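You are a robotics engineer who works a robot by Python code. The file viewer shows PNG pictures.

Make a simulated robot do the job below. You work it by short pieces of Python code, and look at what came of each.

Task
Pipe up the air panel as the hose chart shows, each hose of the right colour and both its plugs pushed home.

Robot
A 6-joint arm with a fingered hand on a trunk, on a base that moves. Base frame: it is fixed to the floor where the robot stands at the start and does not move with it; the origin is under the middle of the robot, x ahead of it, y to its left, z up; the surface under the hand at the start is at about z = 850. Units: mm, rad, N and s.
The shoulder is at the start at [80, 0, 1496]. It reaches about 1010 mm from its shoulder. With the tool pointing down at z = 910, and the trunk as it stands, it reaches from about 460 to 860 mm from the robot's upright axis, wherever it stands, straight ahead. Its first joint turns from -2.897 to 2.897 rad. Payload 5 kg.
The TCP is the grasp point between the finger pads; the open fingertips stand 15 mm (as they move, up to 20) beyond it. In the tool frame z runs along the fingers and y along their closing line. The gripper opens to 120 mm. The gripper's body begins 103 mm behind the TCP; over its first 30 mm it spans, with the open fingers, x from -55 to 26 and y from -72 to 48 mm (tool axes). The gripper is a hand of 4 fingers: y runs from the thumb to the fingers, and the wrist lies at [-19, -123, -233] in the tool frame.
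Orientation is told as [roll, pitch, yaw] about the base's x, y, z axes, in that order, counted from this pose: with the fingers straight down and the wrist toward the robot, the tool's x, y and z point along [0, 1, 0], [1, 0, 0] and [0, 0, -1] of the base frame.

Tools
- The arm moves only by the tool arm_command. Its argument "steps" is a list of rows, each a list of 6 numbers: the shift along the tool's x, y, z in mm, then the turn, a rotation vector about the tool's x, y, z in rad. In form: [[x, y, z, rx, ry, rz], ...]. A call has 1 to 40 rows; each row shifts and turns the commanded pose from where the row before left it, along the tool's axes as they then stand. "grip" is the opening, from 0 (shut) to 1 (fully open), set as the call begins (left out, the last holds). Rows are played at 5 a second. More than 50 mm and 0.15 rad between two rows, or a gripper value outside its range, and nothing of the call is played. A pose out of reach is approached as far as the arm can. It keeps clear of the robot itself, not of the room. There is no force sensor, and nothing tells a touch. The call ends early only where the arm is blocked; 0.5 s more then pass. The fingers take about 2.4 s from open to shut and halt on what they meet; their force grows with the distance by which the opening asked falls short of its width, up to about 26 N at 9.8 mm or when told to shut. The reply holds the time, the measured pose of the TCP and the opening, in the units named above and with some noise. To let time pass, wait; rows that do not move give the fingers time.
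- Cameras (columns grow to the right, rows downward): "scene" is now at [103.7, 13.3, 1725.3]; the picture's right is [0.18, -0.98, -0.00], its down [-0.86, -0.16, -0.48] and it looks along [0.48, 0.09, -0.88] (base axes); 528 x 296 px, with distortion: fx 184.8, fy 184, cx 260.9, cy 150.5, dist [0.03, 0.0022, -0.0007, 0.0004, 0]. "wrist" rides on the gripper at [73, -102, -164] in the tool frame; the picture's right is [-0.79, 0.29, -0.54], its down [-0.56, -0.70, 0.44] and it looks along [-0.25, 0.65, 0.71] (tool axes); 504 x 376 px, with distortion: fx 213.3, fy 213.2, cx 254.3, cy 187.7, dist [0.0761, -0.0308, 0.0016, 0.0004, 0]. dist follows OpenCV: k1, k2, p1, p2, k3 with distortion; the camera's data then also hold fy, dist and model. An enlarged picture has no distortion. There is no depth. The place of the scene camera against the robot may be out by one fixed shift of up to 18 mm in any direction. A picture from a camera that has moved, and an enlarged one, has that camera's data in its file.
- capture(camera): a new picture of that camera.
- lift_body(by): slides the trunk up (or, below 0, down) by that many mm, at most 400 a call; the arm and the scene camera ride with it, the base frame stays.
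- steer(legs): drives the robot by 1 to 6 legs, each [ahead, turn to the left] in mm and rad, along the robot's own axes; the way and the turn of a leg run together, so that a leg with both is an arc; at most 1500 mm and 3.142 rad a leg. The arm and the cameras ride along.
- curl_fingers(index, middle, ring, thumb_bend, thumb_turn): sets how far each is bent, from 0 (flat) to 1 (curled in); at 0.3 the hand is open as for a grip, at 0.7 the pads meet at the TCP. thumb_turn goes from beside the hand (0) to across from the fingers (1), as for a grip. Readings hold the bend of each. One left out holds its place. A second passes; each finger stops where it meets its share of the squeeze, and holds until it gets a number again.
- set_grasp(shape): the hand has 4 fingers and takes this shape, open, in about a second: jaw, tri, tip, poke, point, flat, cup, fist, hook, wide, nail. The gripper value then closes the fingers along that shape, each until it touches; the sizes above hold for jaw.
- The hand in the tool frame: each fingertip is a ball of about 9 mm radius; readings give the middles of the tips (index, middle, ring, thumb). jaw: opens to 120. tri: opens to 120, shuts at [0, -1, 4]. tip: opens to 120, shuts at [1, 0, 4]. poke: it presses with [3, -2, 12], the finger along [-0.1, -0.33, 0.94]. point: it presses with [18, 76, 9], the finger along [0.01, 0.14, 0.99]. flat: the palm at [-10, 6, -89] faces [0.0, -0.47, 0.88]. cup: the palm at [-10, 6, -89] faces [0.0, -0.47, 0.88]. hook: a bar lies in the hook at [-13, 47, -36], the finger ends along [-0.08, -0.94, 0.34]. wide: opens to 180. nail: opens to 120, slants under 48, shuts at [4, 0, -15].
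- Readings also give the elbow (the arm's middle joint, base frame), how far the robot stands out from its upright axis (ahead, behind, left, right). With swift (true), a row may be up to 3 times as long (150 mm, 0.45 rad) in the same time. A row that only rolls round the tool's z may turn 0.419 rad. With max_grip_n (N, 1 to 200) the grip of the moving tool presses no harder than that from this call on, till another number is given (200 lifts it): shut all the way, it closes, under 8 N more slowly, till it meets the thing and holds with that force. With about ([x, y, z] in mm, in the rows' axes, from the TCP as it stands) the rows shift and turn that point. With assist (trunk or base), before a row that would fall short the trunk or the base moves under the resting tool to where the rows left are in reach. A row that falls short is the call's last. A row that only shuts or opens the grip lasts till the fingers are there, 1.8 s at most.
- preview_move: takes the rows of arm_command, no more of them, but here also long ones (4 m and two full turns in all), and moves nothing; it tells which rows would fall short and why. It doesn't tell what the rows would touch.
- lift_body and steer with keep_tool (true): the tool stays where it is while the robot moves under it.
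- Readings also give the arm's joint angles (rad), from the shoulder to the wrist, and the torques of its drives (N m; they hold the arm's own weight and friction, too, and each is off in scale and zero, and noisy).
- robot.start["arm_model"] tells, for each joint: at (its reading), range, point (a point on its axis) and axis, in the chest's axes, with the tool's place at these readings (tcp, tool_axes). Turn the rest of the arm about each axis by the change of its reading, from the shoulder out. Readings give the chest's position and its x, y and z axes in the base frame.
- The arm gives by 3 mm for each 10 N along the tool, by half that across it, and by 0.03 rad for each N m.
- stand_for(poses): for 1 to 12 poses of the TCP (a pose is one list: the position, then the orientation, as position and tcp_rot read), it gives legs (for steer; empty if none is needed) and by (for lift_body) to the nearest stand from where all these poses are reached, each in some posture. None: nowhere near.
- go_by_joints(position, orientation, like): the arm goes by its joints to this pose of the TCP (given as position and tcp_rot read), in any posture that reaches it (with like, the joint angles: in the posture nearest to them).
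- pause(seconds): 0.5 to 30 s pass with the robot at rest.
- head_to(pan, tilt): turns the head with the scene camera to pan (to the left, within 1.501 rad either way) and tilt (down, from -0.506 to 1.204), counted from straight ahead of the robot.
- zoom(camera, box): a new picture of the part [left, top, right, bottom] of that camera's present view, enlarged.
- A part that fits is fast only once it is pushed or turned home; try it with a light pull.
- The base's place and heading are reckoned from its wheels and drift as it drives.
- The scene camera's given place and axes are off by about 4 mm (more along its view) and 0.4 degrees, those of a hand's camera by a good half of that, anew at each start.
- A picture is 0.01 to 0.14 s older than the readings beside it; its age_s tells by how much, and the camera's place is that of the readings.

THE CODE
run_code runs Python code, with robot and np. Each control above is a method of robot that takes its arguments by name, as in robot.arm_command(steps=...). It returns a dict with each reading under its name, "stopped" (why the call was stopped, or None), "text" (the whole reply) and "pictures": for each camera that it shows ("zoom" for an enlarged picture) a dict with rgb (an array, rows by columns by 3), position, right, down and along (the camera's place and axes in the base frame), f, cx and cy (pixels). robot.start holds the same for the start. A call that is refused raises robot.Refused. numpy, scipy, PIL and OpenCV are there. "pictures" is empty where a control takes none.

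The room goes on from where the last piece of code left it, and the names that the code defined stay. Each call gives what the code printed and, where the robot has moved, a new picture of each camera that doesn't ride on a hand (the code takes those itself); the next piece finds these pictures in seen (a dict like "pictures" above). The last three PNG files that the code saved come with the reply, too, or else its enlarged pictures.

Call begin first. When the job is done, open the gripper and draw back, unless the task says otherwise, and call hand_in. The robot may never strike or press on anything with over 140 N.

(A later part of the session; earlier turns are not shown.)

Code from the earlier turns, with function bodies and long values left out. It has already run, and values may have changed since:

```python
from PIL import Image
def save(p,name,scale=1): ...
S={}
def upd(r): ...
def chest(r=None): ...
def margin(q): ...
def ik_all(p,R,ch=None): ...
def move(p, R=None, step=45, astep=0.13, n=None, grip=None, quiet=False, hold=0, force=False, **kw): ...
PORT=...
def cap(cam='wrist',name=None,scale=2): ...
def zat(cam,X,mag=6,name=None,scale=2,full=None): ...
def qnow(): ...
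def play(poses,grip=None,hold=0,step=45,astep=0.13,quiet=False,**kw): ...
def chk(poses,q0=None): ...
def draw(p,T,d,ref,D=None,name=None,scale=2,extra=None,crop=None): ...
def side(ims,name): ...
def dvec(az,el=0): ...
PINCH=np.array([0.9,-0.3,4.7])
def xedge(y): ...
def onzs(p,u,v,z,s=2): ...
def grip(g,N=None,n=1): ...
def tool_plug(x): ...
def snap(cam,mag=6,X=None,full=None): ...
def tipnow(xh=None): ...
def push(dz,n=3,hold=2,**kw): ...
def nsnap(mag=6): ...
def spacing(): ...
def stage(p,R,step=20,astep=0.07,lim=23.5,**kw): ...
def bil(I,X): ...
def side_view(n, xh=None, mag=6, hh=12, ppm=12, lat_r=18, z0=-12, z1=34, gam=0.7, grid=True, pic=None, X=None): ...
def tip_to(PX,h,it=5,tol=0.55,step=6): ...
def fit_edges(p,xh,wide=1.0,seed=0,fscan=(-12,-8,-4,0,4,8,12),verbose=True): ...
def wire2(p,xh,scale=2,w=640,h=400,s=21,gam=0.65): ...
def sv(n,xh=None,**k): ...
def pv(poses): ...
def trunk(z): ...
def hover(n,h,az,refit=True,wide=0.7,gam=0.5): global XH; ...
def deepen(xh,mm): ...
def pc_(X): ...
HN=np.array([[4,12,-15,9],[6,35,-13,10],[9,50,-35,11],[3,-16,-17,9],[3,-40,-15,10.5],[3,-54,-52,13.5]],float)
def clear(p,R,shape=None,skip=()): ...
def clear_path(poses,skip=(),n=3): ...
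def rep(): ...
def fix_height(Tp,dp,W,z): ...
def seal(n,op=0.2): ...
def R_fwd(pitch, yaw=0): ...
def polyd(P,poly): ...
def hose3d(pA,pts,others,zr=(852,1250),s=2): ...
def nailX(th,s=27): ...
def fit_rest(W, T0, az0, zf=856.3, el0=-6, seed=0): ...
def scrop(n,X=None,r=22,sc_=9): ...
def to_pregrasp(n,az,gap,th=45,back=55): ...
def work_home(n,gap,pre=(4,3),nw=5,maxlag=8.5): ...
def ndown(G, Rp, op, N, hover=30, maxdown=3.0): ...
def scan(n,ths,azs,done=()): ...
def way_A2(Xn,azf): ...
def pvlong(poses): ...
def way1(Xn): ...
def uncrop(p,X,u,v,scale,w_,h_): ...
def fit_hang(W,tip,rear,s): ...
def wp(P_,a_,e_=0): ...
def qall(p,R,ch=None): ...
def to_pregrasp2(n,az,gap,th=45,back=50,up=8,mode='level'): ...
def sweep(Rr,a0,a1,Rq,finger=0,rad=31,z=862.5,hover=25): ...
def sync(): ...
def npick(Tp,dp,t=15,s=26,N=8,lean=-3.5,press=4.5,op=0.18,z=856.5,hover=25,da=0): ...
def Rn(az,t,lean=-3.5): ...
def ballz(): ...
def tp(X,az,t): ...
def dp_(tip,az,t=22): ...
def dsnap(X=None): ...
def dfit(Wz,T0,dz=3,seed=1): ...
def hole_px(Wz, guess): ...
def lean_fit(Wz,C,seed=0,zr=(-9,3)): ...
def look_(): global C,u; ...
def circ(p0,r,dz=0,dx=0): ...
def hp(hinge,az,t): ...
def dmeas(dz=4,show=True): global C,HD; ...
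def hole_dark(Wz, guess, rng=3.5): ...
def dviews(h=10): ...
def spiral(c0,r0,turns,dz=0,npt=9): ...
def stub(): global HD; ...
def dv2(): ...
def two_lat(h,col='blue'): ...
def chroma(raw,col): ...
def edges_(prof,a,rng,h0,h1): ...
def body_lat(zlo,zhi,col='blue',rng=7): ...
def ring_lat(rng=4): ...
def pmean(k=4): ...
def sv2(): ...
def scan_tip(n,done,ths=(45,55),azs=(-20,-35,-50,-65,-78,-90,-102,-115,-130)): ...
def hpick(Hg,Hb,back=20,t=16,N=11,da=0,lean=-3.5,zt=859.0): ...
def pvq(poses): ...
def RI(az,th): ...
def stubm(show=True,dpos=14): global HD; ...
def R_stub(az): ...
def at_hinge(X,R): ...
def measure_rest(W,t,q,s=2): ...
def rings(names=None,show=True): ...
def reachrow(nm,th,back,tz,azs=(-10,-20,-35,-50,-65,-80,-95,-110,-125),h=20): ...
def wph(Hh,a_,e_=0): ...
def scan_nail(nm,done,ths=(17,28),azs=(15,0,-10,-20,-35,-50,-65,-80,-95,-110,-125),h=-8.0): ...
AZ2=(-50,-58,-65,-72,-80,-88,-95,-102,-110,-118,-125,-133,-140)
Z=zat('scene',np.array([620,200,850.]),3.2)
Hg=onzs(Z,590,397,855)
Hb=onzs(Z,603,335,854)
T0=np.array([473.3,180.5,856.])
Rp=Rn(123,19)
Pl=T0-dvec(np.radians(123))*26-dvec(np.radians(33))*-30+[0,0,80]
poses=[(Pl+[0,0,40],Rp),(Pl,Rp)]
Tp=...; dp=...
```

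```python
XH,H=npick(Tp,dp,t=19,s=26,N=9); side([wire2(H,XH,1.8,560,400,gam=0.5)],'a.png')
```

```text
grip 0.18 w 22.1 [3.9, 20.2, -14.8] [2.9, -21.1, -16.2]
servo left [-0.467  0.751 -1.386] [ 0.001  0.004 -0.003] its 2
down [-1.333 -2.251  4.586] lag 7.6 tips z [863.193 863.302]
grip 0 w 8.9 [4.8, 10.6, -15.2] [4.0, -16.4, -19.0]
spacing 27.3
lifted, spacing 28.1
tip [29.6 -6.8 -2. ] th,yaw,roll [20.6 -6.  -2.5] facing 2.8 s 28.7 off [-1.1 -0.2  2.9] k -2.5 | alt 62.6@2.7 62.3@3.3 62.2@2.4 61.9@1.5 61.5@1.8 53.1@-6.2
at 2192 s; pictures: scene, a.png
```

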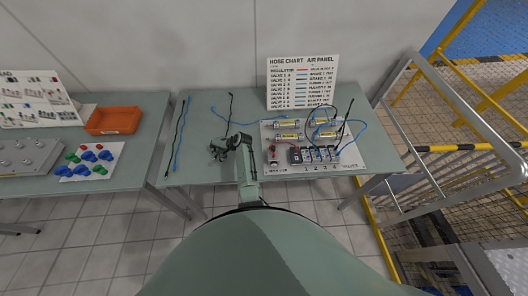

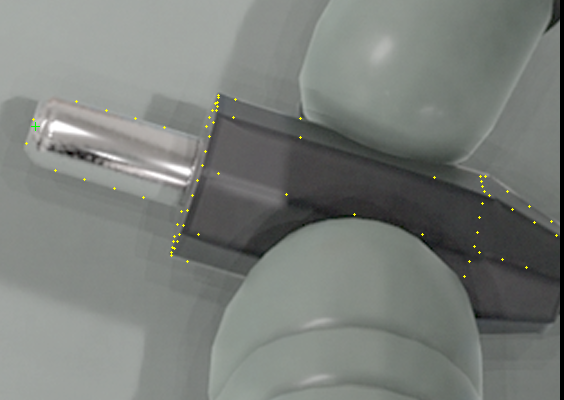

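```python
T,d=tipnow(); print(T-46*d,np.degrees(np.arctan2(d[1],d[0])))
poses=[wph((495,138,905),-52,-86),wph((490,125,950),-50,-58),wph((480,100,1000),-45,-28),wph((470,45,1100),-40,-22)]
print(clear_path(poses),chk(poses+[wph((450,-20,1200),-38,-22),wph((425,-70,1235),-38,-22)]))
if pv(poses):
    for q_ in poses:
        play([q_],step=12,astep=0.06,hold=0,quiet=True); print('%.1f'%spacing())
        if spacing()<24.5: break
cap('wrist','b.png',2)
```

```text
[496.826 143.325 876.468] 128.58836868664858
(31.8, 'table', 4) (np.float64(0.12758985187671623), array([ 0.236,  0.206,  0.   ,  2.438,  0.32 , -1.603, -1.158]))
28.1
26.8
26.8
26.8
at 2200 s; pictures: scene, b.png
```

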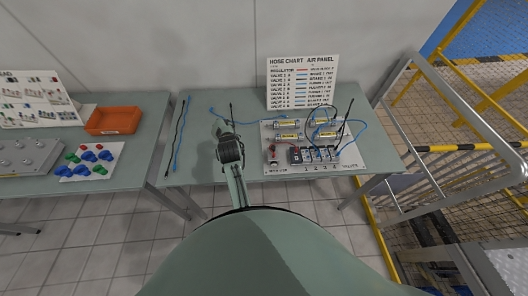

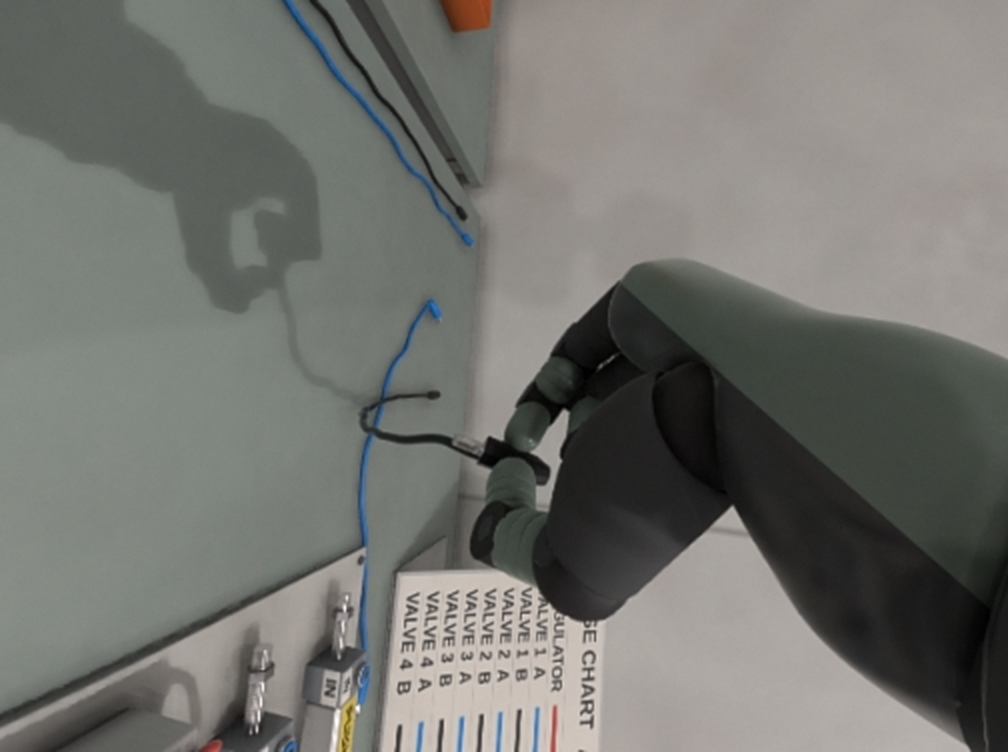

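```python
poses=[wph((470,10,1180),-40,-22),wph((465,-30,1255),-40,-20)]
print(clear_path(poses),chk(poses))
if pv(poses):
    for q_ in poses:
        play([q_],step=12,astep=0.06,hold=1,quiet=True); print('%.1f'%spacing())
        if spacing()<24.5: break
W=snap('wrist',2,np.array([680,0,856.])); Image.fromarray(draw(W,None,None,None,scale=2,extra=[np.array([680,-5,856.])])).save('b.png')
```

```text
(200.4, 'port reg', 4) (np.float64(0.19875248321265904), array([ 0.07 ,  0.291,  0.   ,  2.367,  0.135, -1.569, -1.085]))
26.8
26.8
at 2204 s; pictures: scene, b.png
```

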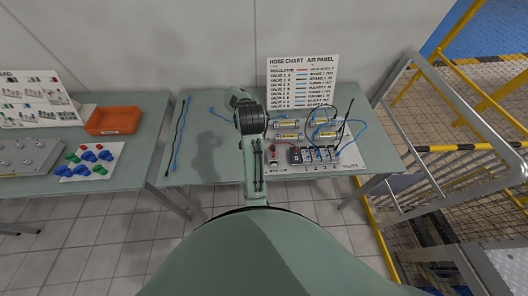

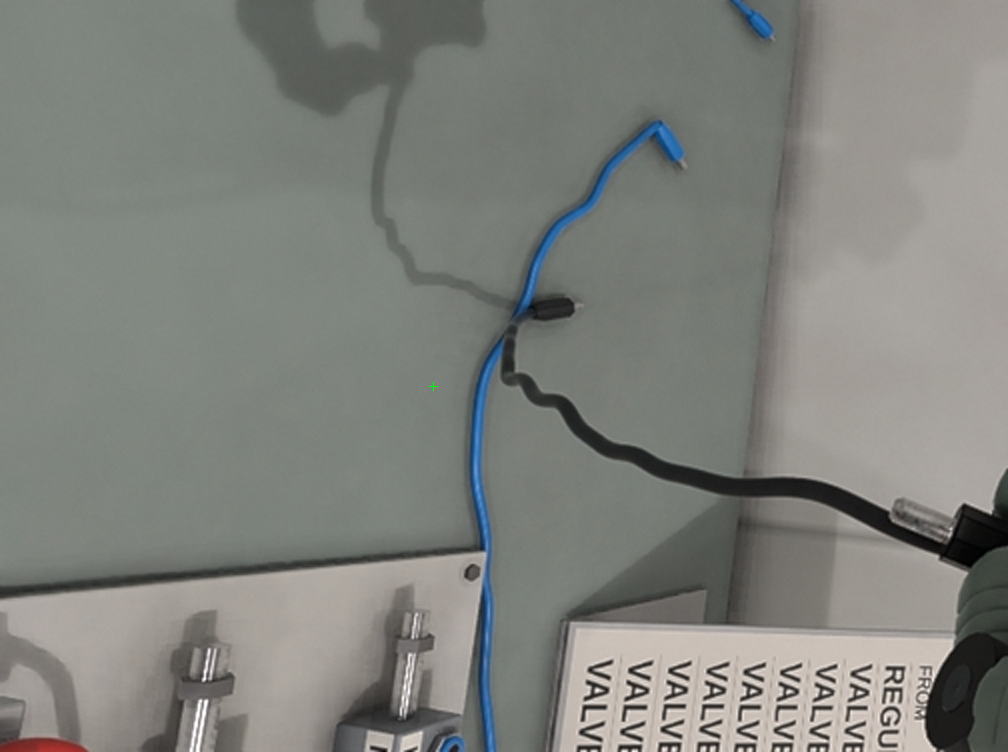

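```python
print(onzs(W,533,310,856))
poses=[wph((490,-45,1300),-40,-20),wph((490,-70,1318),-42,-20)]
print(clear_path(poses),chk(poses))
if pv(poses):
    for q_ in poses:
        play([q_],step=8,astep=0.06,hold=2,quiet=True); print('%.1f'%spacing())
        if spacing()<24.5: break
W=snap('wrist',2,np.array([680,0,856.])); Image.fromarray(draw(W,None,None,None,scale=2,extra=[np.array([680,-5,856.])])).save('b.png')
```

```text
[749.48   46.878 856.   ]
(300.9, 'port reg', 4) (np.float64(0.24889446239078028), array([ 0.152,  0.49 ,  0.   ,  2.315,  0.179, -1.717, -1.081]))
25.9
25.9
at 2208 s; pictures: scene, b.png
```

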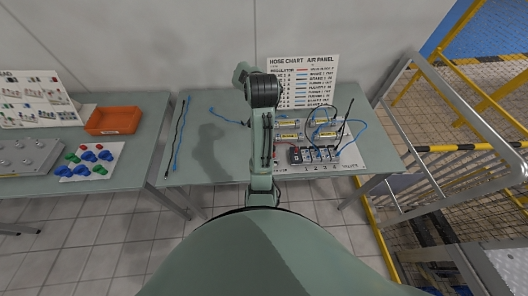

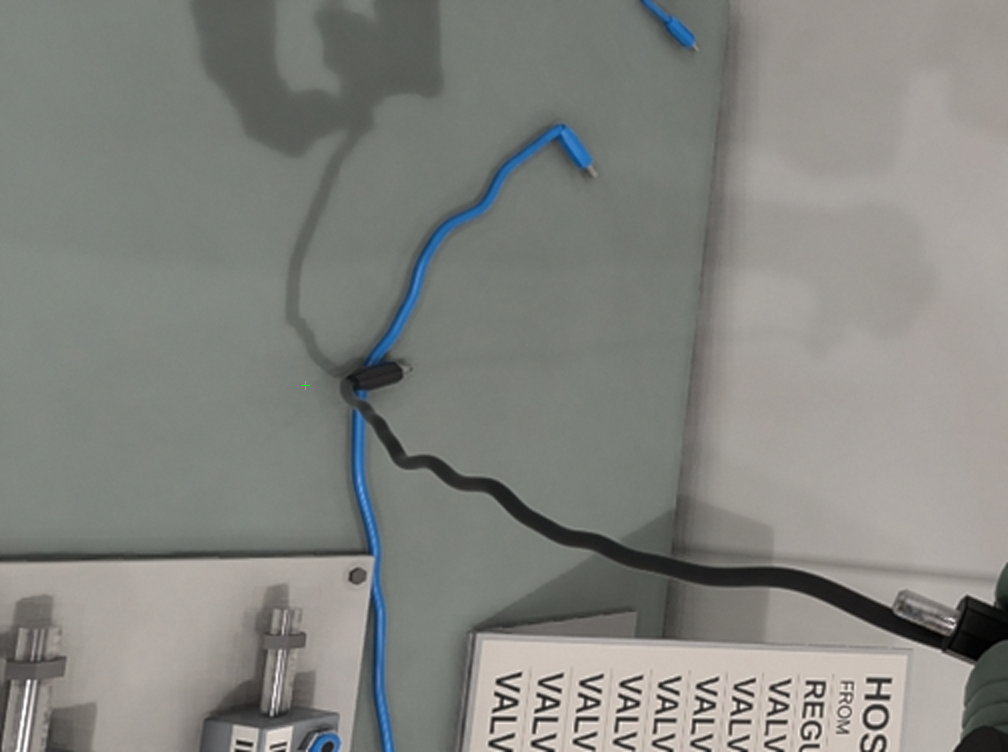

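```python
poses=[wph((470,-70,1332),-42,-20),wph((455,-75,1335),-42,-20)]
print(chk(poses))
if pv(poses):
    for q_ in poses:
        play([q_],step=6,astep=0.06,hold=2,quiet=True); print('%.1f'%spacing())
        if spacing()<24.5: break
W=snap('wrist',2,np.array([680,0,856.])); Image.fromarray(draw(W,None,None,None,scale=2,extra=[np.array([680,-5,856.])])).save('b.png')
```

```text
(np.float64(0.14372580736973184), array([ 0.183,  0.498,  0.   ,  2.422,  0.212, -1.832, -1.066]))
27.0
27.0
at 2212 s; pictures: scene, b.png
```

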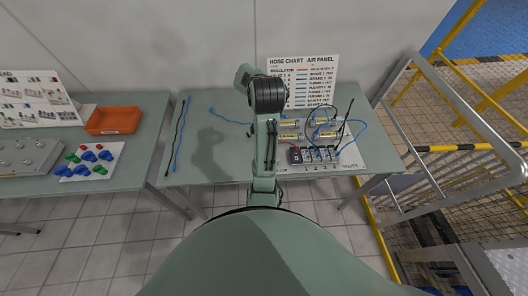

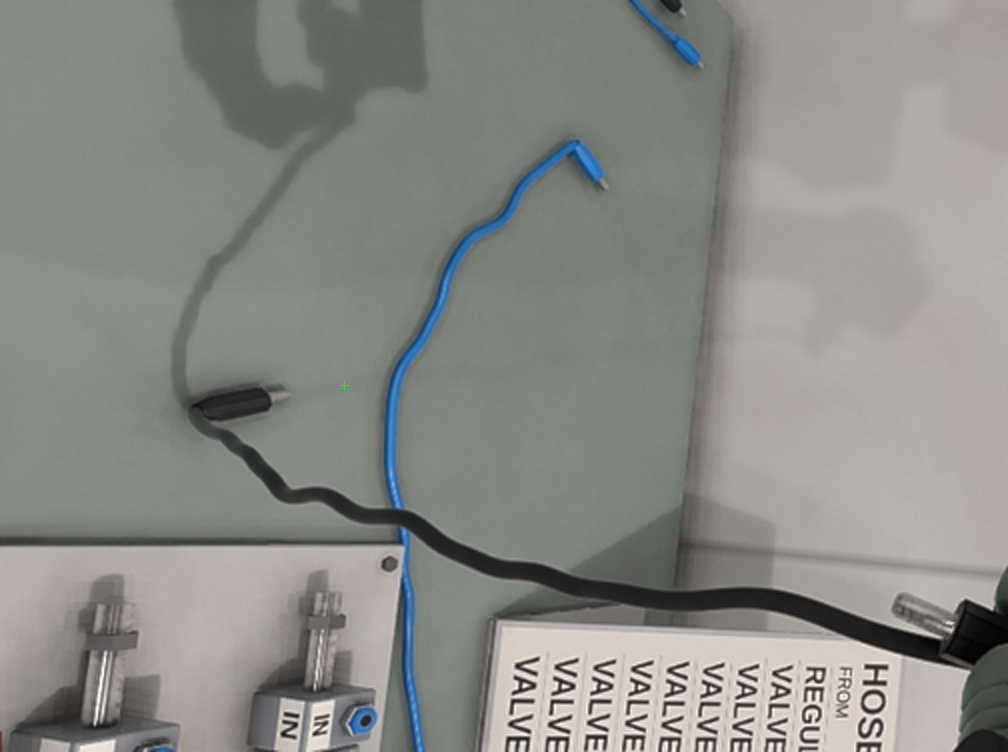

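```python
F=onzs(W,195,412,857); print(F)
poses=[wph((520,-140,1322),-45,-20),wph((545,-235,1280),-50,-20),wph((520,-320,1215),-55,-20),wph((485,-375,1150),-60,-18)]
print([round(np.linalg.norm(p+R@(XH[:3]-46*tool_plug(XH)[1])-F)) for p,R in poses],clear_path(poses),chk(poses))
if pv(poses):
    for q_ in poses:
        play([q_],step=12,astep=0.06,hold=0,quiet=True); print('%.1f'%spacing())
        if spacing()<24.5: break
Wa=cap('wrist','b.png',2); Za=zat('scene',np.array([500,-330,930.]),4); save(Za,'c.png',2)
```

```text
[602.584 -27.61  857.   ]
[485, 475, 470, 469] (175.6, 'port B2', 4) (np.float64(0.2614536247426633), array([ 0.664,  0.352,  0.   ,  1.825,  0.385, -1.12 , -1.392]))
27.0
27.0
27.0
27.0
at 2222 s; pictures: scene, b.png, c.png
```

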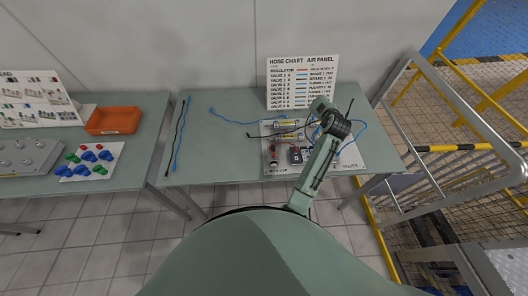

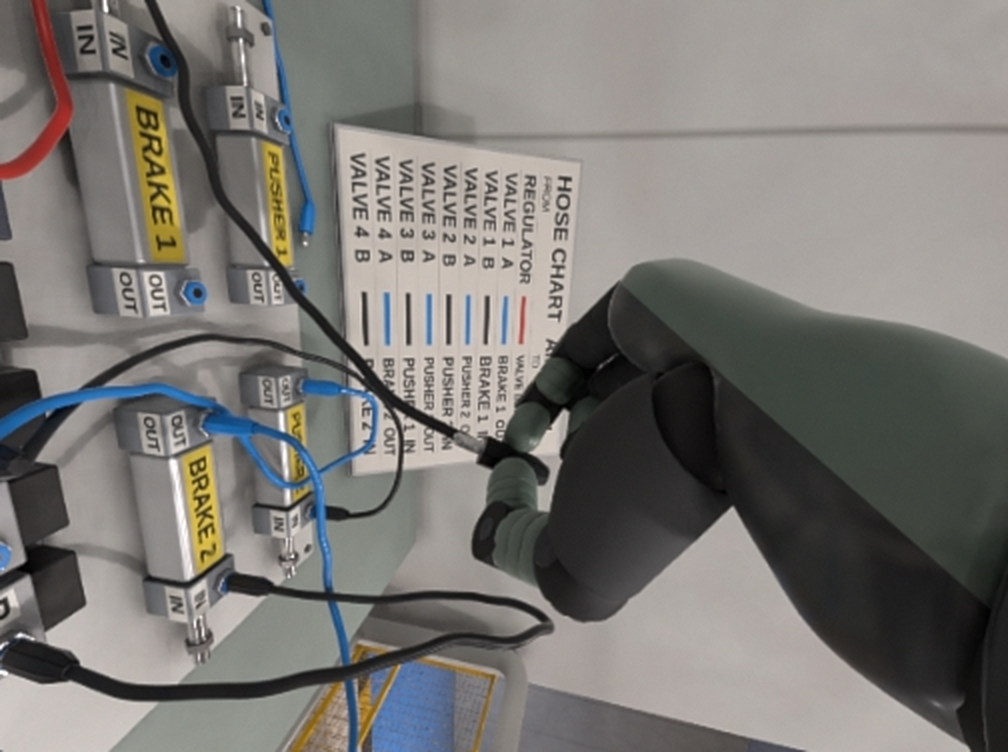

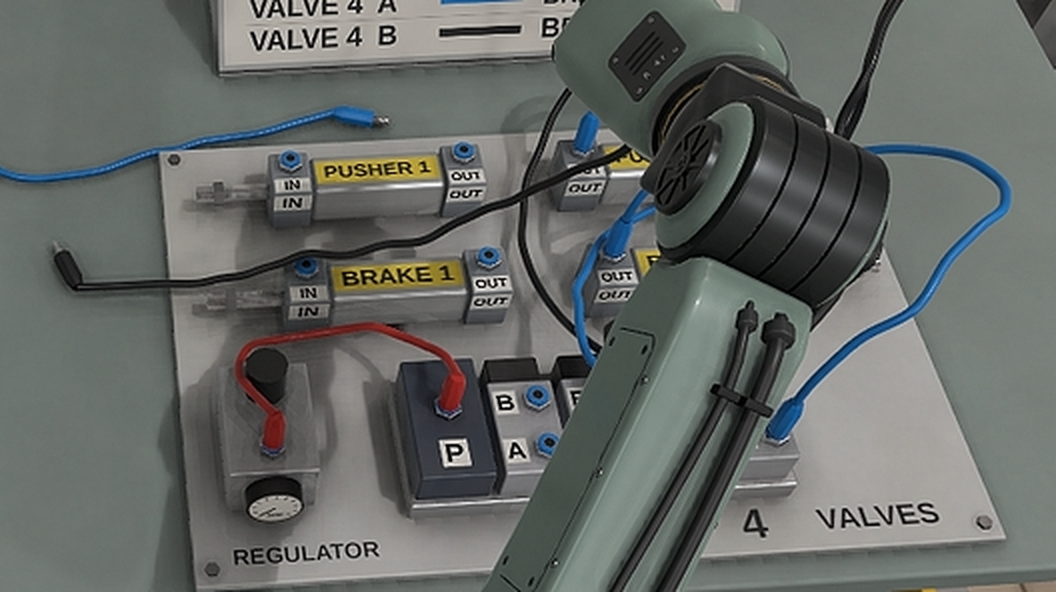

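```python
n='B3'; H=nsnap(); XH=fit_edges(H,XH,wide=0.8)
for az_ in (-60,-65,-70,-75,-80,-85): print(az_,clear(*wp(PORT[n]+[0,0,-8.5],az_,0),skip=(n,)))
poses=[wph((465,-412,1085),-66,-12),wph((440,-420,1035),-70,-4),wp(PORT[n]+[0,0,48],-70,0)]
print(clear_path(poses),chk(poses+[wp(PORT[n]+[0,0,-10],-70,0)]))
if pv(poses+[wp(PORT[n]+[0,0,-10],-70,0)]):
    for q_ in poses:
        play([q_],step=9,astep=0.06,hold=0,quiet=True); print('%.1f'%spacing())
        if spacing()<24.5: break
Wa=snap('wrist',2.2,PORT[n]+[0,0,35]); save(Wa,'b.png',2); Za=zat('scene',np.array([500,-330,930.]),4); save(Za,'c.png',2)
```

```text
tip [31.3 -4.8 -4. ] th,yaw,roll [13.  -2.6 30.5] facing 7.4 s 28.7 off [-1.1 -0.6  4.7] k -1.6 | alt 75.6@6.2 72.7@3.2 68.2@-8.6 68.2@-8.5 67.7@-6.5 61.0@-14.7
-60 [(11.8, 'port A3', 4), (11.8, 'port B2', 2), (14.9, 'valves', 4)]
-65 [(10.6, 'port A3', 4), (11.6, 'port B2', 11), (14.9, 'valves', 4)]
-70 [(9.8, 'port A3', 4), (12.3, 'port B2', 11), (14.9, 'valves', 4)]
-75 [(9.5, 'port A3', 4), (13.8, 'port B2', 11), (14.9, 'valves', 4)]
-80 [(9.5, 'port A3', 4), (11.0, 'port A2', 5), (14.9, 'valves', 4)]
-85 [(5.7, 'port A2', 5), (9.5, 'port A3', 4), (14.9, 'valves', 4)]
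(44.1, 'port A4', 4) (np.float64(0.21415887312719128), array([ 0.676,  0.113,  0.   ,  1.326,  1.375, -0.115, -2.788]))
27.0
27.0
27.0
at 2227 s; pictures: scene, b.png, c.png
```

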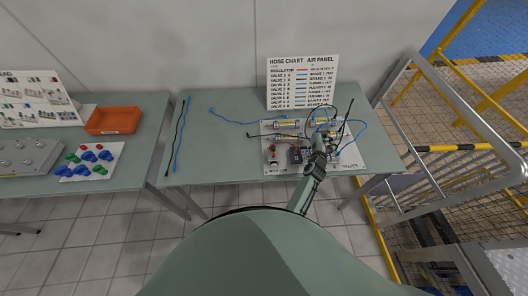

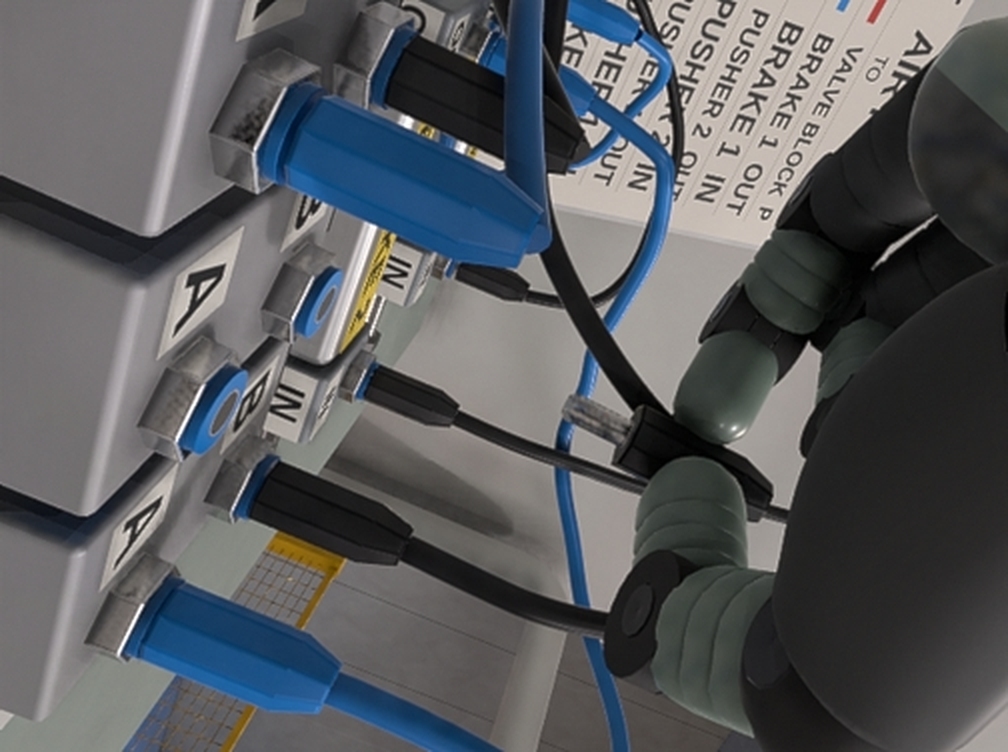

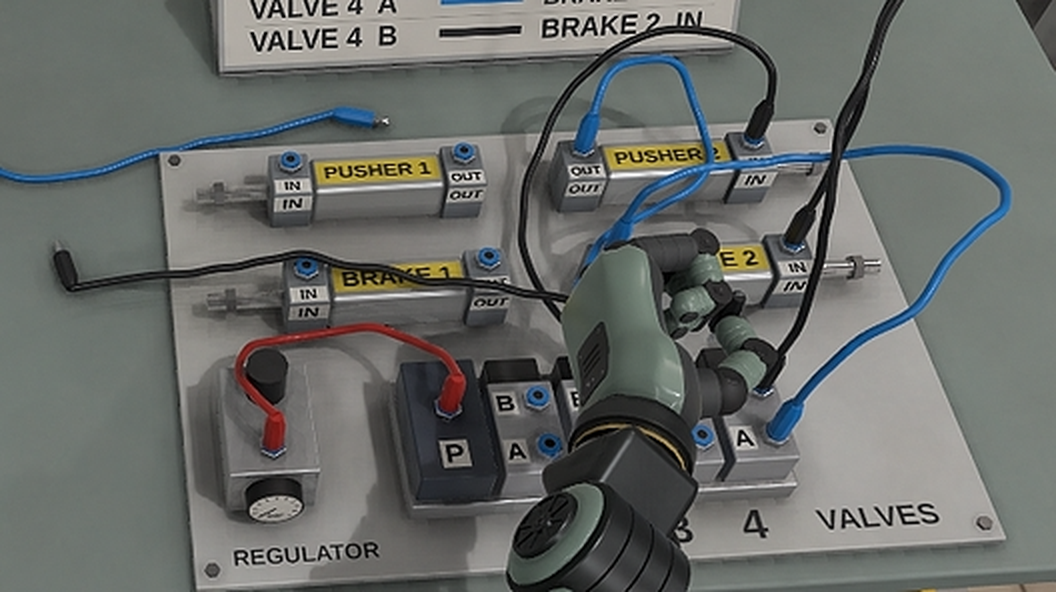

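```python
cp=chest()[0]; print(cp,S['r']['joint angles'])
for tz in (1330,1380,1430,1483,1550):
    row=[]
    for az_ in (-50,-60,-70,-80):
        p_,R_=wp(PORT[n]+[0,0,0],az_,0); qs=[q for q in ik_all(p_,R_,(np.array([cp[0],cp[1],tz]),np.eye(3))) if q[3]>0.2]
        q=min(qs,key=lambda q:np.abs(q-qnow()).sum()) if qs else None
        row.append(str(np.round(q[[3,4,5,6]],2)) if qs else '--')
    print(tz,row)
for az_ in (-40,-45,-50,-55): print(az_,[clear(*wp(PORT[n]+[0,0,h_],az_,0),skip=(n,))[0] for h_ in (20,12,0,-8.5)])
```

```text
[-168.3   -1.3 1483.2] [0.681, 0.096, 0.0, 1.525, 0.536, -0.241, -1.943]
1330 ['[ 1.75  0.98 -0.81 -2.31]', '[ 1.8   0.69 -0.63 -2.05]', '[ 1.81  0.23 -0.52 -1.62]', '[ 1.79 -0.32 -0.52 -1.09]']
1380 ['[ 1.62  1.11 -0.74 -2.49]', '[ 1.67  0.84 -0.53 -2.23]', '[ 1.69  0.31 -0.38 -1.7 ]', '[ 1.67 -0.43 -0.39 -0.97]']
1430 ['[ 1.48  1.27 -0.69 -2.7 ]', '[ 1.53  1.07 -0.44 -2.49]', '[ 1.54  0.49 -0.24 -1.89]', '[ 1.52 -0.65 -0.26 -0.74]']
1483 ['[ 1.29  1.47 -0.65 -2.96]', '[ 1.35  1.42 -0.39 -2.86]', '[ 1.36  1.12 -0.13 -2.53]', '[ 1.34 -1.26 -0.17 -0.11]']
1550 ['[ 0.99 -1.37  0.66 -0.2 ]', '[ 1.06 -1.19  0.42 -0.3 ]', '[ 1.08 -0.59  0.2  -0.83]', '[ 1.05  0.74  0.24 -2.1 ]']
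-40 [(8.9, 'port B2', 2), (1.6, 'port B2', 2), (-4.7, 'port B2', 2), (-4.7, 'port B2', 2)]
-45 [(10.4, 'port B2', 2), (3.9, 'port B2', 2), (-0.9, 'port B2', 2), (-0.9, 'port B2', 2)]
-50 [(12.7, 'port B2', 2), (6.9, 'port B2', 2), (3.2, 'port B2', 2), (3.2, 'port B2', 2)]
-55 [(15.5, 'port B2', 2), (10.5, 'port B2', 2), (7.5, 'port B2', 2), (7.5, 'port B2', 2)]
at 2227 s; pictures: none, as the robot has not moved
```

```python
trunk(1385); sync(); S['Rc']=S['R'].copy(); print(spacing(),S['r']['joint angles'])
poses=[wp(PORT[n]+[0,0,48],-48,0),wp(PORT[n]+[0,0,18],-48,0)]
print(clear_path(poses),chk(poses))
if pv(poses):
    for q_ in poses:
        play([q_],step=6,astep=0.05,hold=1,quiet=True); print('%.1f'%spacing())
        if spacing()<24.5: break
Wa=snap('wrist',2.2,PORT[n]+[0,0,30]); save(Wa,'b.png',2); Za=zat('scene',np.array([500,-330,930.]),4); save(Za,'c.png',2)
```

```text
trunk [-167.9, 0.6, 1386.7] tool off [ 0.762 -0.977  2.584] None
26.986478095520354 [0.681, 0.112, 0.0, 1.787, 0.264, -0.49, -1.655]
(10.1, 'port B2', 2) (np.float64(0.5131554850877711), array([ 0.89 ,  0.159,  0.   ,  1.634,  1.118, -0.801, -2.489]))
27.0
27.0
at 2232 s; pictures: scene, b.png, c.png
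```

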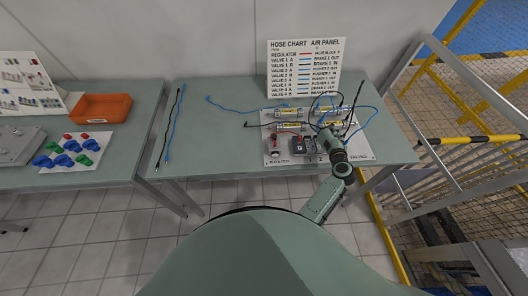

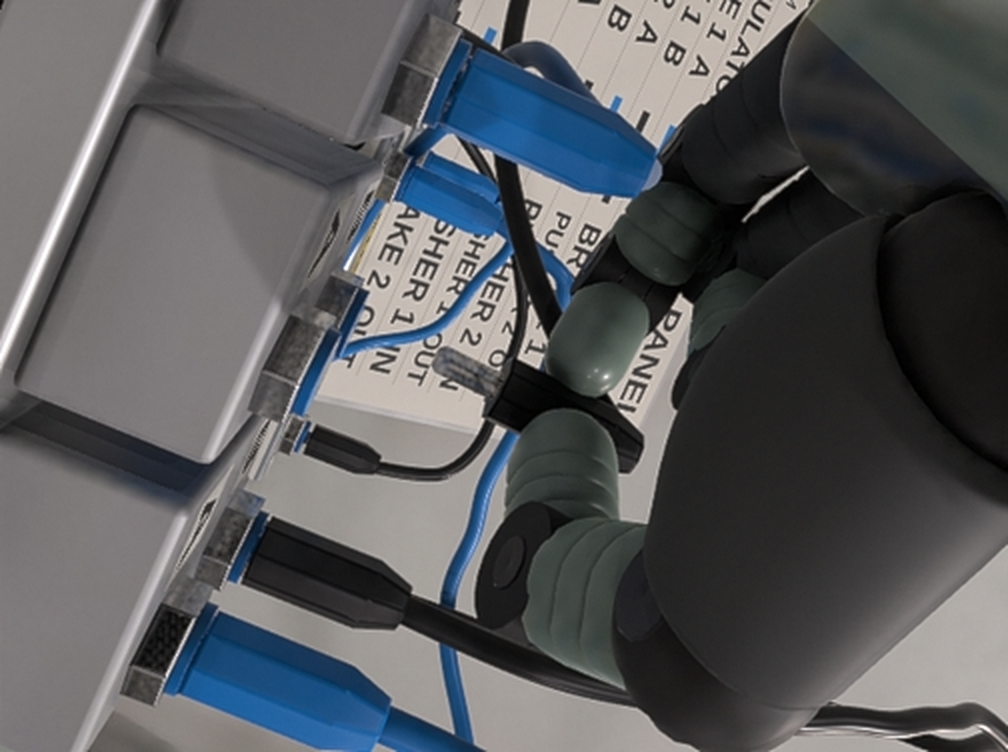

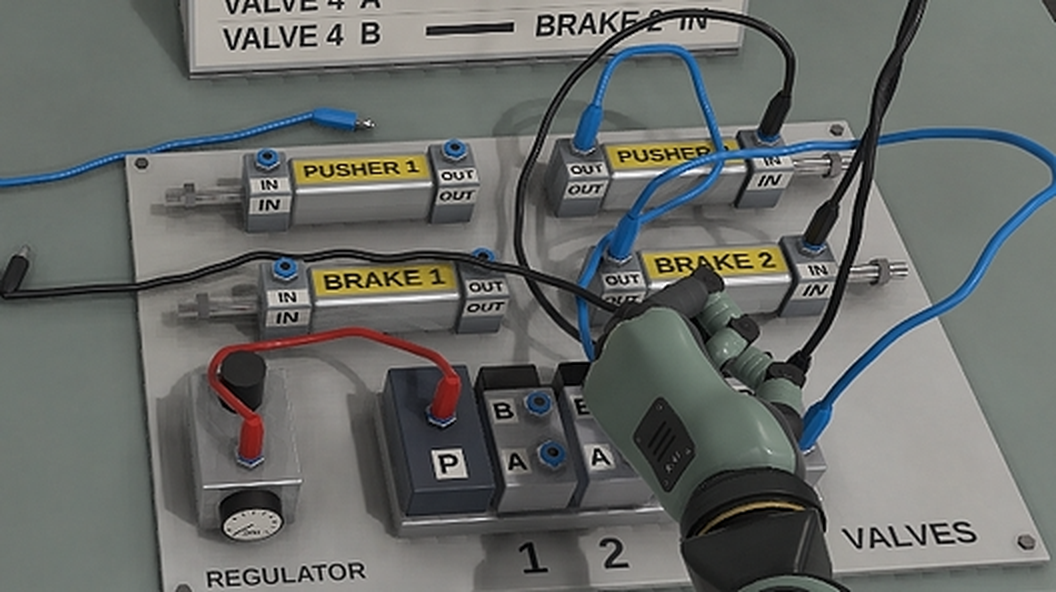

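```python
az=-61; q_=wp(PORT[n]+[0,0,16],az,0); play([q_],step=5,astep=0.04,hold=1,quiet=True)
PX=hover(n,11,np.radians(az),gam=0.45); Wa=snap('wrist',2.2,PORT[n]+[0,0,30]); save(Wa,'b.png',2)
```

```text
at [ 432.5 -425.2  953.1] spacing 27.0 [4.9, 10.4, -13.6] [4.4, -16.5, -15.7]
tip [31.9 -4.  -5.3] th,yaw,roll [ 9.4 -1.3 24.6] facing 9.8 s 28.4 off [-0.8 -0.4  4.7] k -3.1 | alt 73.8@9.8 73.3@9.2 73.3@9.2 70.3@8.4 65.4@13.6 64.1@8.1
ring ends -6.4 6.2 width 12.6 centre -0.10 z-range (np.float64(-3.2), np.float64(-1.6)) elev -0.1
tip rel [-0.842  1.637  8.774] dir [-0.014  0.074 -0.997]
at 2234 s; pictures: scene, a.png, b.png
```

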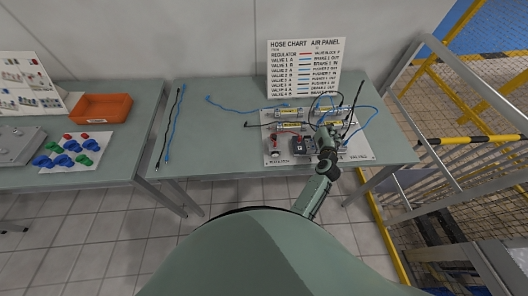

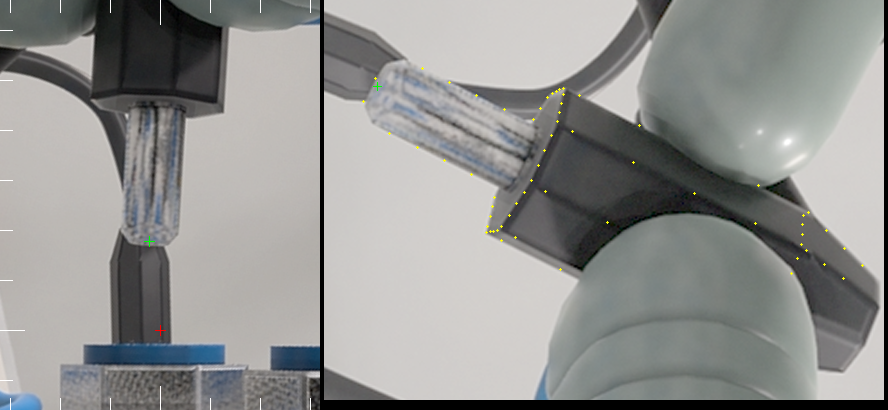

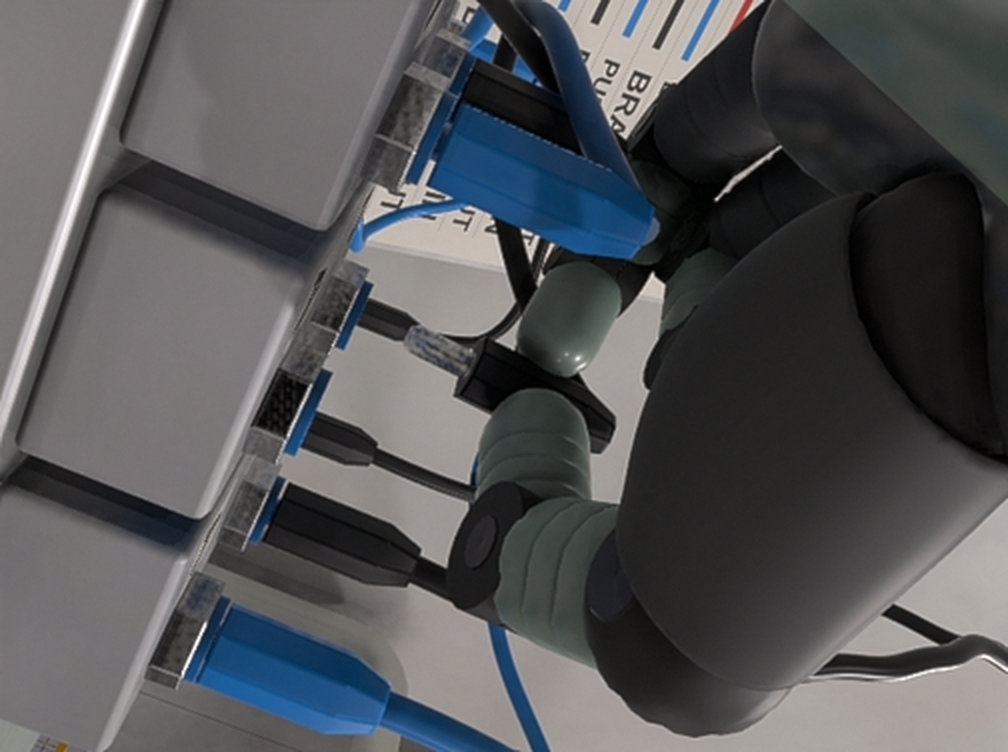

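```python
for az_ in (-56,-61,-66):
    for e_ in (0,-2,-4): print(az_,e_,clear(*wp(PORT[n]+[0,0,-10],az_,e_),skip=(n,)))
```

```text
-56 0 [(6.2, 'port B2', 7), (12.1, 'port A3', 4), (12.5, 'port B1', 11)]
-56 -2 [(7.9, 'port B2', 7), (12.8, 'port A3', 4), (13.0, 'port A4', 4)]
-56 -4 [(9.2, 'port B2', 2), (12.3, 'port A4', 4), (13.2, 'valves', 1)]
-61 0 [(9.2, 'port B2', 7), (10.5, 'port B1', 11), (10.7, 'port A3', 4)]
-61 -2 [(11.0, 'port B2', 7), (11.2, 'port A3', 4), (13.0, 'port B1', 11)]
-61 -4 [(10.3, 'port B2', 11), (11.8, 'port A3', 4), (13.2, 'valves', 1)]
-66 0 [(9.6, 'port A3', 4), (10.3, 'port B1', 11), (10.8, 'port B2', 8)]
-66 -2 [(10.0, 'port A3', 4), (11.3, 'port B2', 11), (12.9, 'port B1', 11)]
-66 -4 [(10.3, 'port B2', 11), (10.5, 'port A3', 4), (13.2, 'valves', 1)]
at 2234 s; pictures: none, as the robot has not moved
```

```python
az=-60; p_,R_=wp(PORT[n]+[0,0,8],az,-1); stage(p_+(S['pc']-S['p'])*0.8,R_,step=4,astep=0.03,hold=1)
H=nsnap(); XH=fit_edges(H,XH,wide=0.5,fscan=(-4,4)); kk=(H['k']-1)*100; XH=deepen(XH,np.clip(-kk*0.9,1,2.6))
a=side_view(n,XH,z1=28,z0=-8,ppm=10,lat_r=16); r0,rh=ring_lat(); print(r0,rh); PX=PORT[n]+S['sv']['lat']*r0
tip_to(PX,2.5); pm=pmean(5); e=PX-(pm+S['R']@XH[:3]); print(e); fw=S['sv']['fw']; lat=S['sv']['lat']
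if np.linalg.norm(e[:2])>0.5: move(S['pc']+np.r_[e[:2],0]*0.8,hold=2,quiet=True)
side([a,sv(n,XH)],'a.png')
```

```text
at [ 432.9 -425.4  952.8] spacing 27.0 [4.9, 10.4, -13.6] [4.4, -16.5, -15.7]
tip [31.9 -4.  -4. ] th,yaw,roll [  9.8  -1.1 -19.6] facing 9.2 s 28.7 off [-1.  -0.4  5.7] k -2.5 | alt 71.2@9.6 62.4@7.5 61.1@5.8 61.0@5.8 54.6@2.4 43.3@5.6
0.39999999999998437 6.899999999999998
tip rel [-0.076 -0.775  3.214] dir [-0.005  0.018 -1.   ] its 4
[ 0.076  0.855 -3.254]
at 2240 s; pictures: scene, a.png
```

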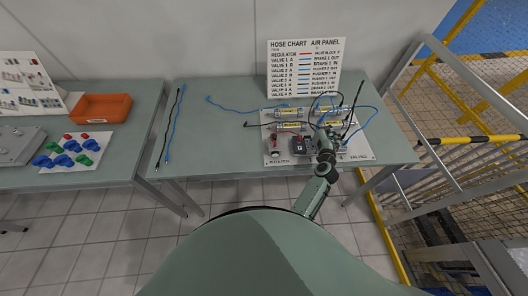

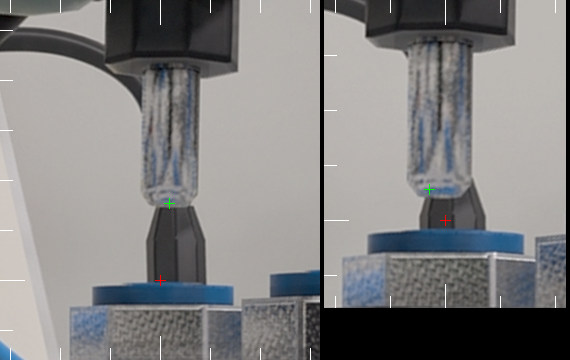

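```python
move(S['pc']+lat*0.55,quiet=True); ims=[]; l0=S['p'][2]-S['pc'][2]; print(l0)
for dz in (2.5,2.5,2.5):
    push(dz,n=2,hold=1); ims.append(sv(n,None))
    if spacing()<24 or S['p'][2]-S['pc'][2]-l0>3.5: break
side(ims,'a.png')
```

```text
-1.9032810510980198
p [ 430.8 -421.7  945.1] lag [ 0.48   0.992 -2.003] [4.9, 10.4, -13.6] [4.4, -16.5, -15.7] tq 14.36 10.99 
p [ 430.9 -422.7  943.3] lag [ 0.58  -0.008 -1.303] [4.9, 10.4, -13.6] [4.4, -16.5, -15.7] tq 14.91 10.84 
p [ 431.2 -422.   941.6] lag [ 0.88   0.692 -0.503] [4.9, 10.4, -13.6] [2.5, -15.5, -16.0] tq 13.43 10.01
at 2242 s; pictures: scene, a.png
```

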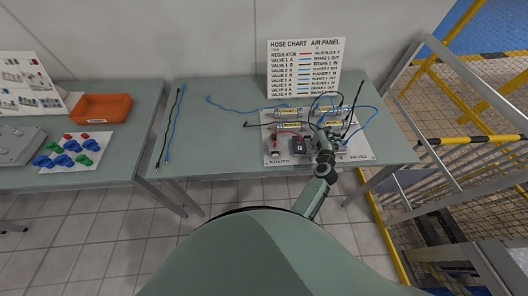

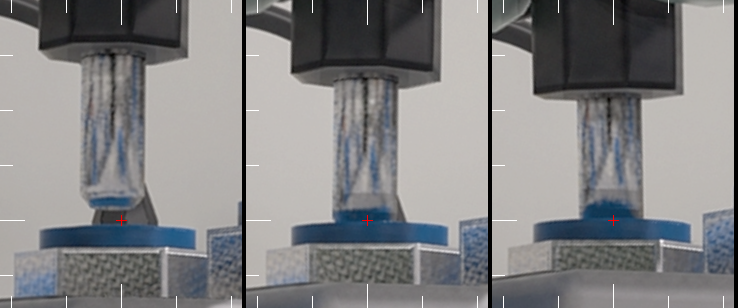

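```python
ims=[]
for dz in (2.5,2.5,2.5,2.0,1.5):
    push(dz,n=2,hold=1); ims.append(sv(n,None)); print('  spacing %.1f'%spacing())
    if spacing()<23.5 or S['p'][2]-S['pc'][2]-l0>4.6: break
side(ims,'a.png')
```

```text
p [ 430.8 -421.7  939.5] lag [ 0.48   0.992 -0.103] [4.9, 10.4, -13.6] [2.5, -15.5, -16.0] tq 12.74 9.92 
  spacing 26.1
p [ 428.4 -422.5  939.3] lag [-1.92   0.192  2.197] [5.9, 8.8, -12.7] [2.3, -15.2, -16.0] tq 12.16 8.81 
  spacing 24.5
p [ 430.6 -421.3  936.7] lag [0.28  1.392 2.097] [6.0, 9.9, -13.2] [2.3, -15.1, -16.0] tq 11.26 8.29 
  spacing 25.4
p [ 430.7 -422.2  936. ] lag [0.38  0.492 3.397] [6.0, 9.9, -13.2] [2.3, -15.1, -16.0] tq 11.41 8.3 
  spacing 25.4
at 2246 s; pictures: scene, a.png
```

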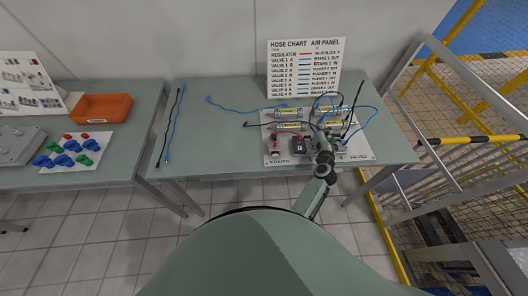

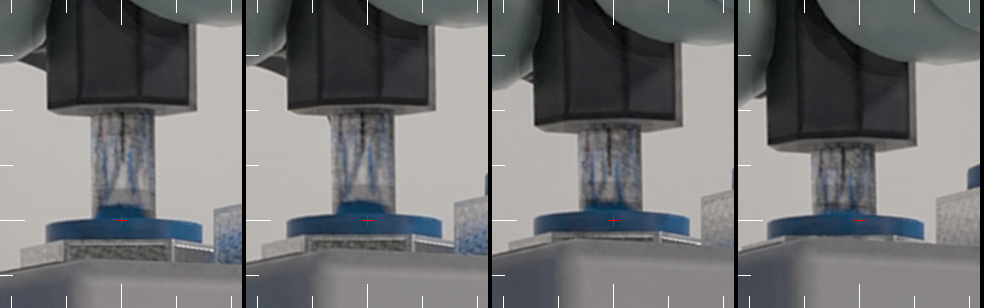

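```python
push(1.0,n=2,hold=1); ims=[sv(n,None)]; push(-4.0,n=2,hold=1); grip(0.15,None,0); ims.append(sv(n,None,z1=36)); side(ims,'a.png')
Wa=snap('wrist',2.2,PORT[n]+[0,0,30]); save(Wa,'b.png',2)
```

```text
p [ 430.6 -422.2  935.7] lag [0.28  0.492 4.097] [6.0, 9.9, -13.2] [2.3, -15.1, -16.0] tq 10.29 6.53 
p [ 430.8 -421.9  935.9] lag [0.48  0.792 0.297] [5.8, 8.8, -12.5] [3.1, -15.3, -15.9] tq 12.78 9.88 
grip 0.15 w 18.6 [3.6, 18.7, -16.1] [3.0, -20.1, -16.0]
at 2249 s; pictures: scene, a.png, b.png
```

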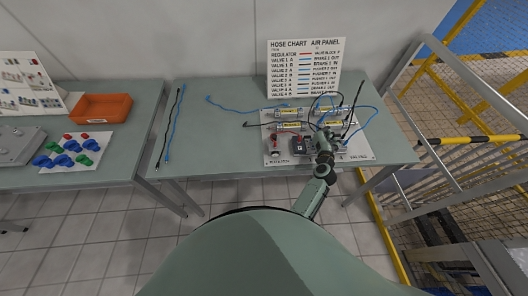

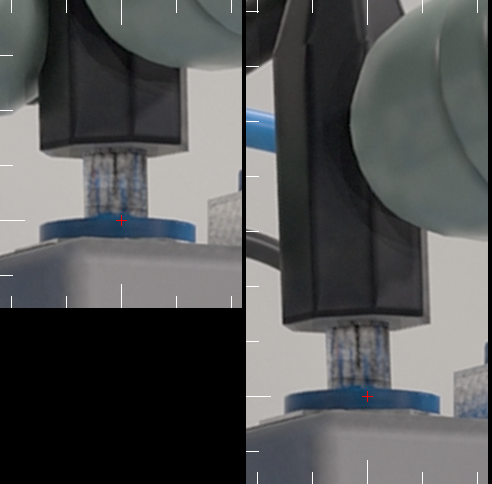

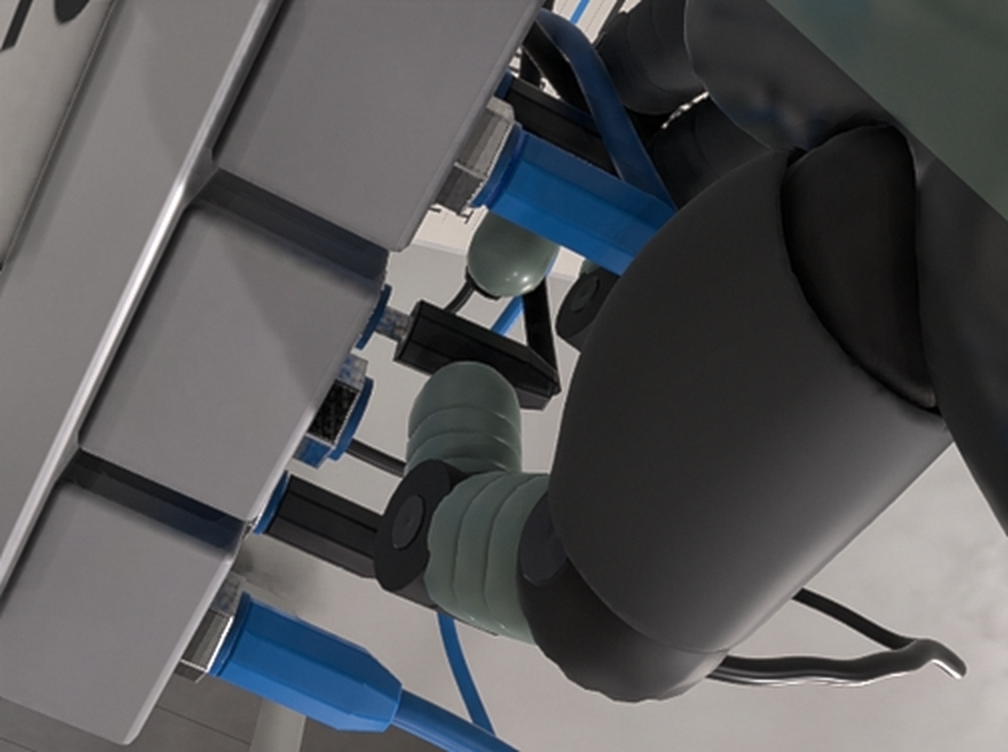

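```python
h=dvec(np.radians(az)); p0=S['pc'].copy()
poses=[(p0-h*7+[0,0,5],S['Rc']),(p0-h*16+[0,0,22],S['Rc']),(p0-h*28+[0,0,55],S['Rc'])]
print(clear_path(poses,skip=(n,)))
play(poses,step=6,hold=1,quiet=True)
az=-116; Rg=RI(az,45); Pg=PORT[n]+[0,0,5.6+16]-Rg@PINCH; zt=Rg[:,2]
poses=[(S['pc']+[0,0,25],S['Rc']),(Pg-zt*45+[0,0,50],Rg)]; print(clear_path(poses),chk(poses+[(Pg-[0,0,16],Rg)]))
if pv(poses+[(Pg-[0,0,16],Rg)]):
    play(poses,step=15,astep=0.09,hold=1); upd(robot.set_grasp(shape='tip')); grip(0.18,16,0)
Wa=snap('wrist',2.2,PORT[n]+[0,0,30]); save(Wa,'b.png',2); Za=zat('scene',np.array([470,-380,930.]),6); save(Za,'c.png',2)
```

```text
(5.9, 'port B2', 1)
(43.8, 'port B2', 1) (np.float64(0.5905335506750284), array([ 0.451,  0.384,  0.   ,  1.526, -0.661, -1.185, -0.251]))
at [ 439.3 -386.2 1021.7] err [-0.978  0.102 -0.087] [ 0.002 -0.001 -0.003] w 19.7 q [0.387, 0.473, 0.0, 1.691, -0.66, -1.422, -0.365]
grip 0.18 w 22.0 [1.5, 12.6, 2.8] [1.6, -15.3, 2.3]
at 2258 s; pictures: scene, b.png, c.png
```

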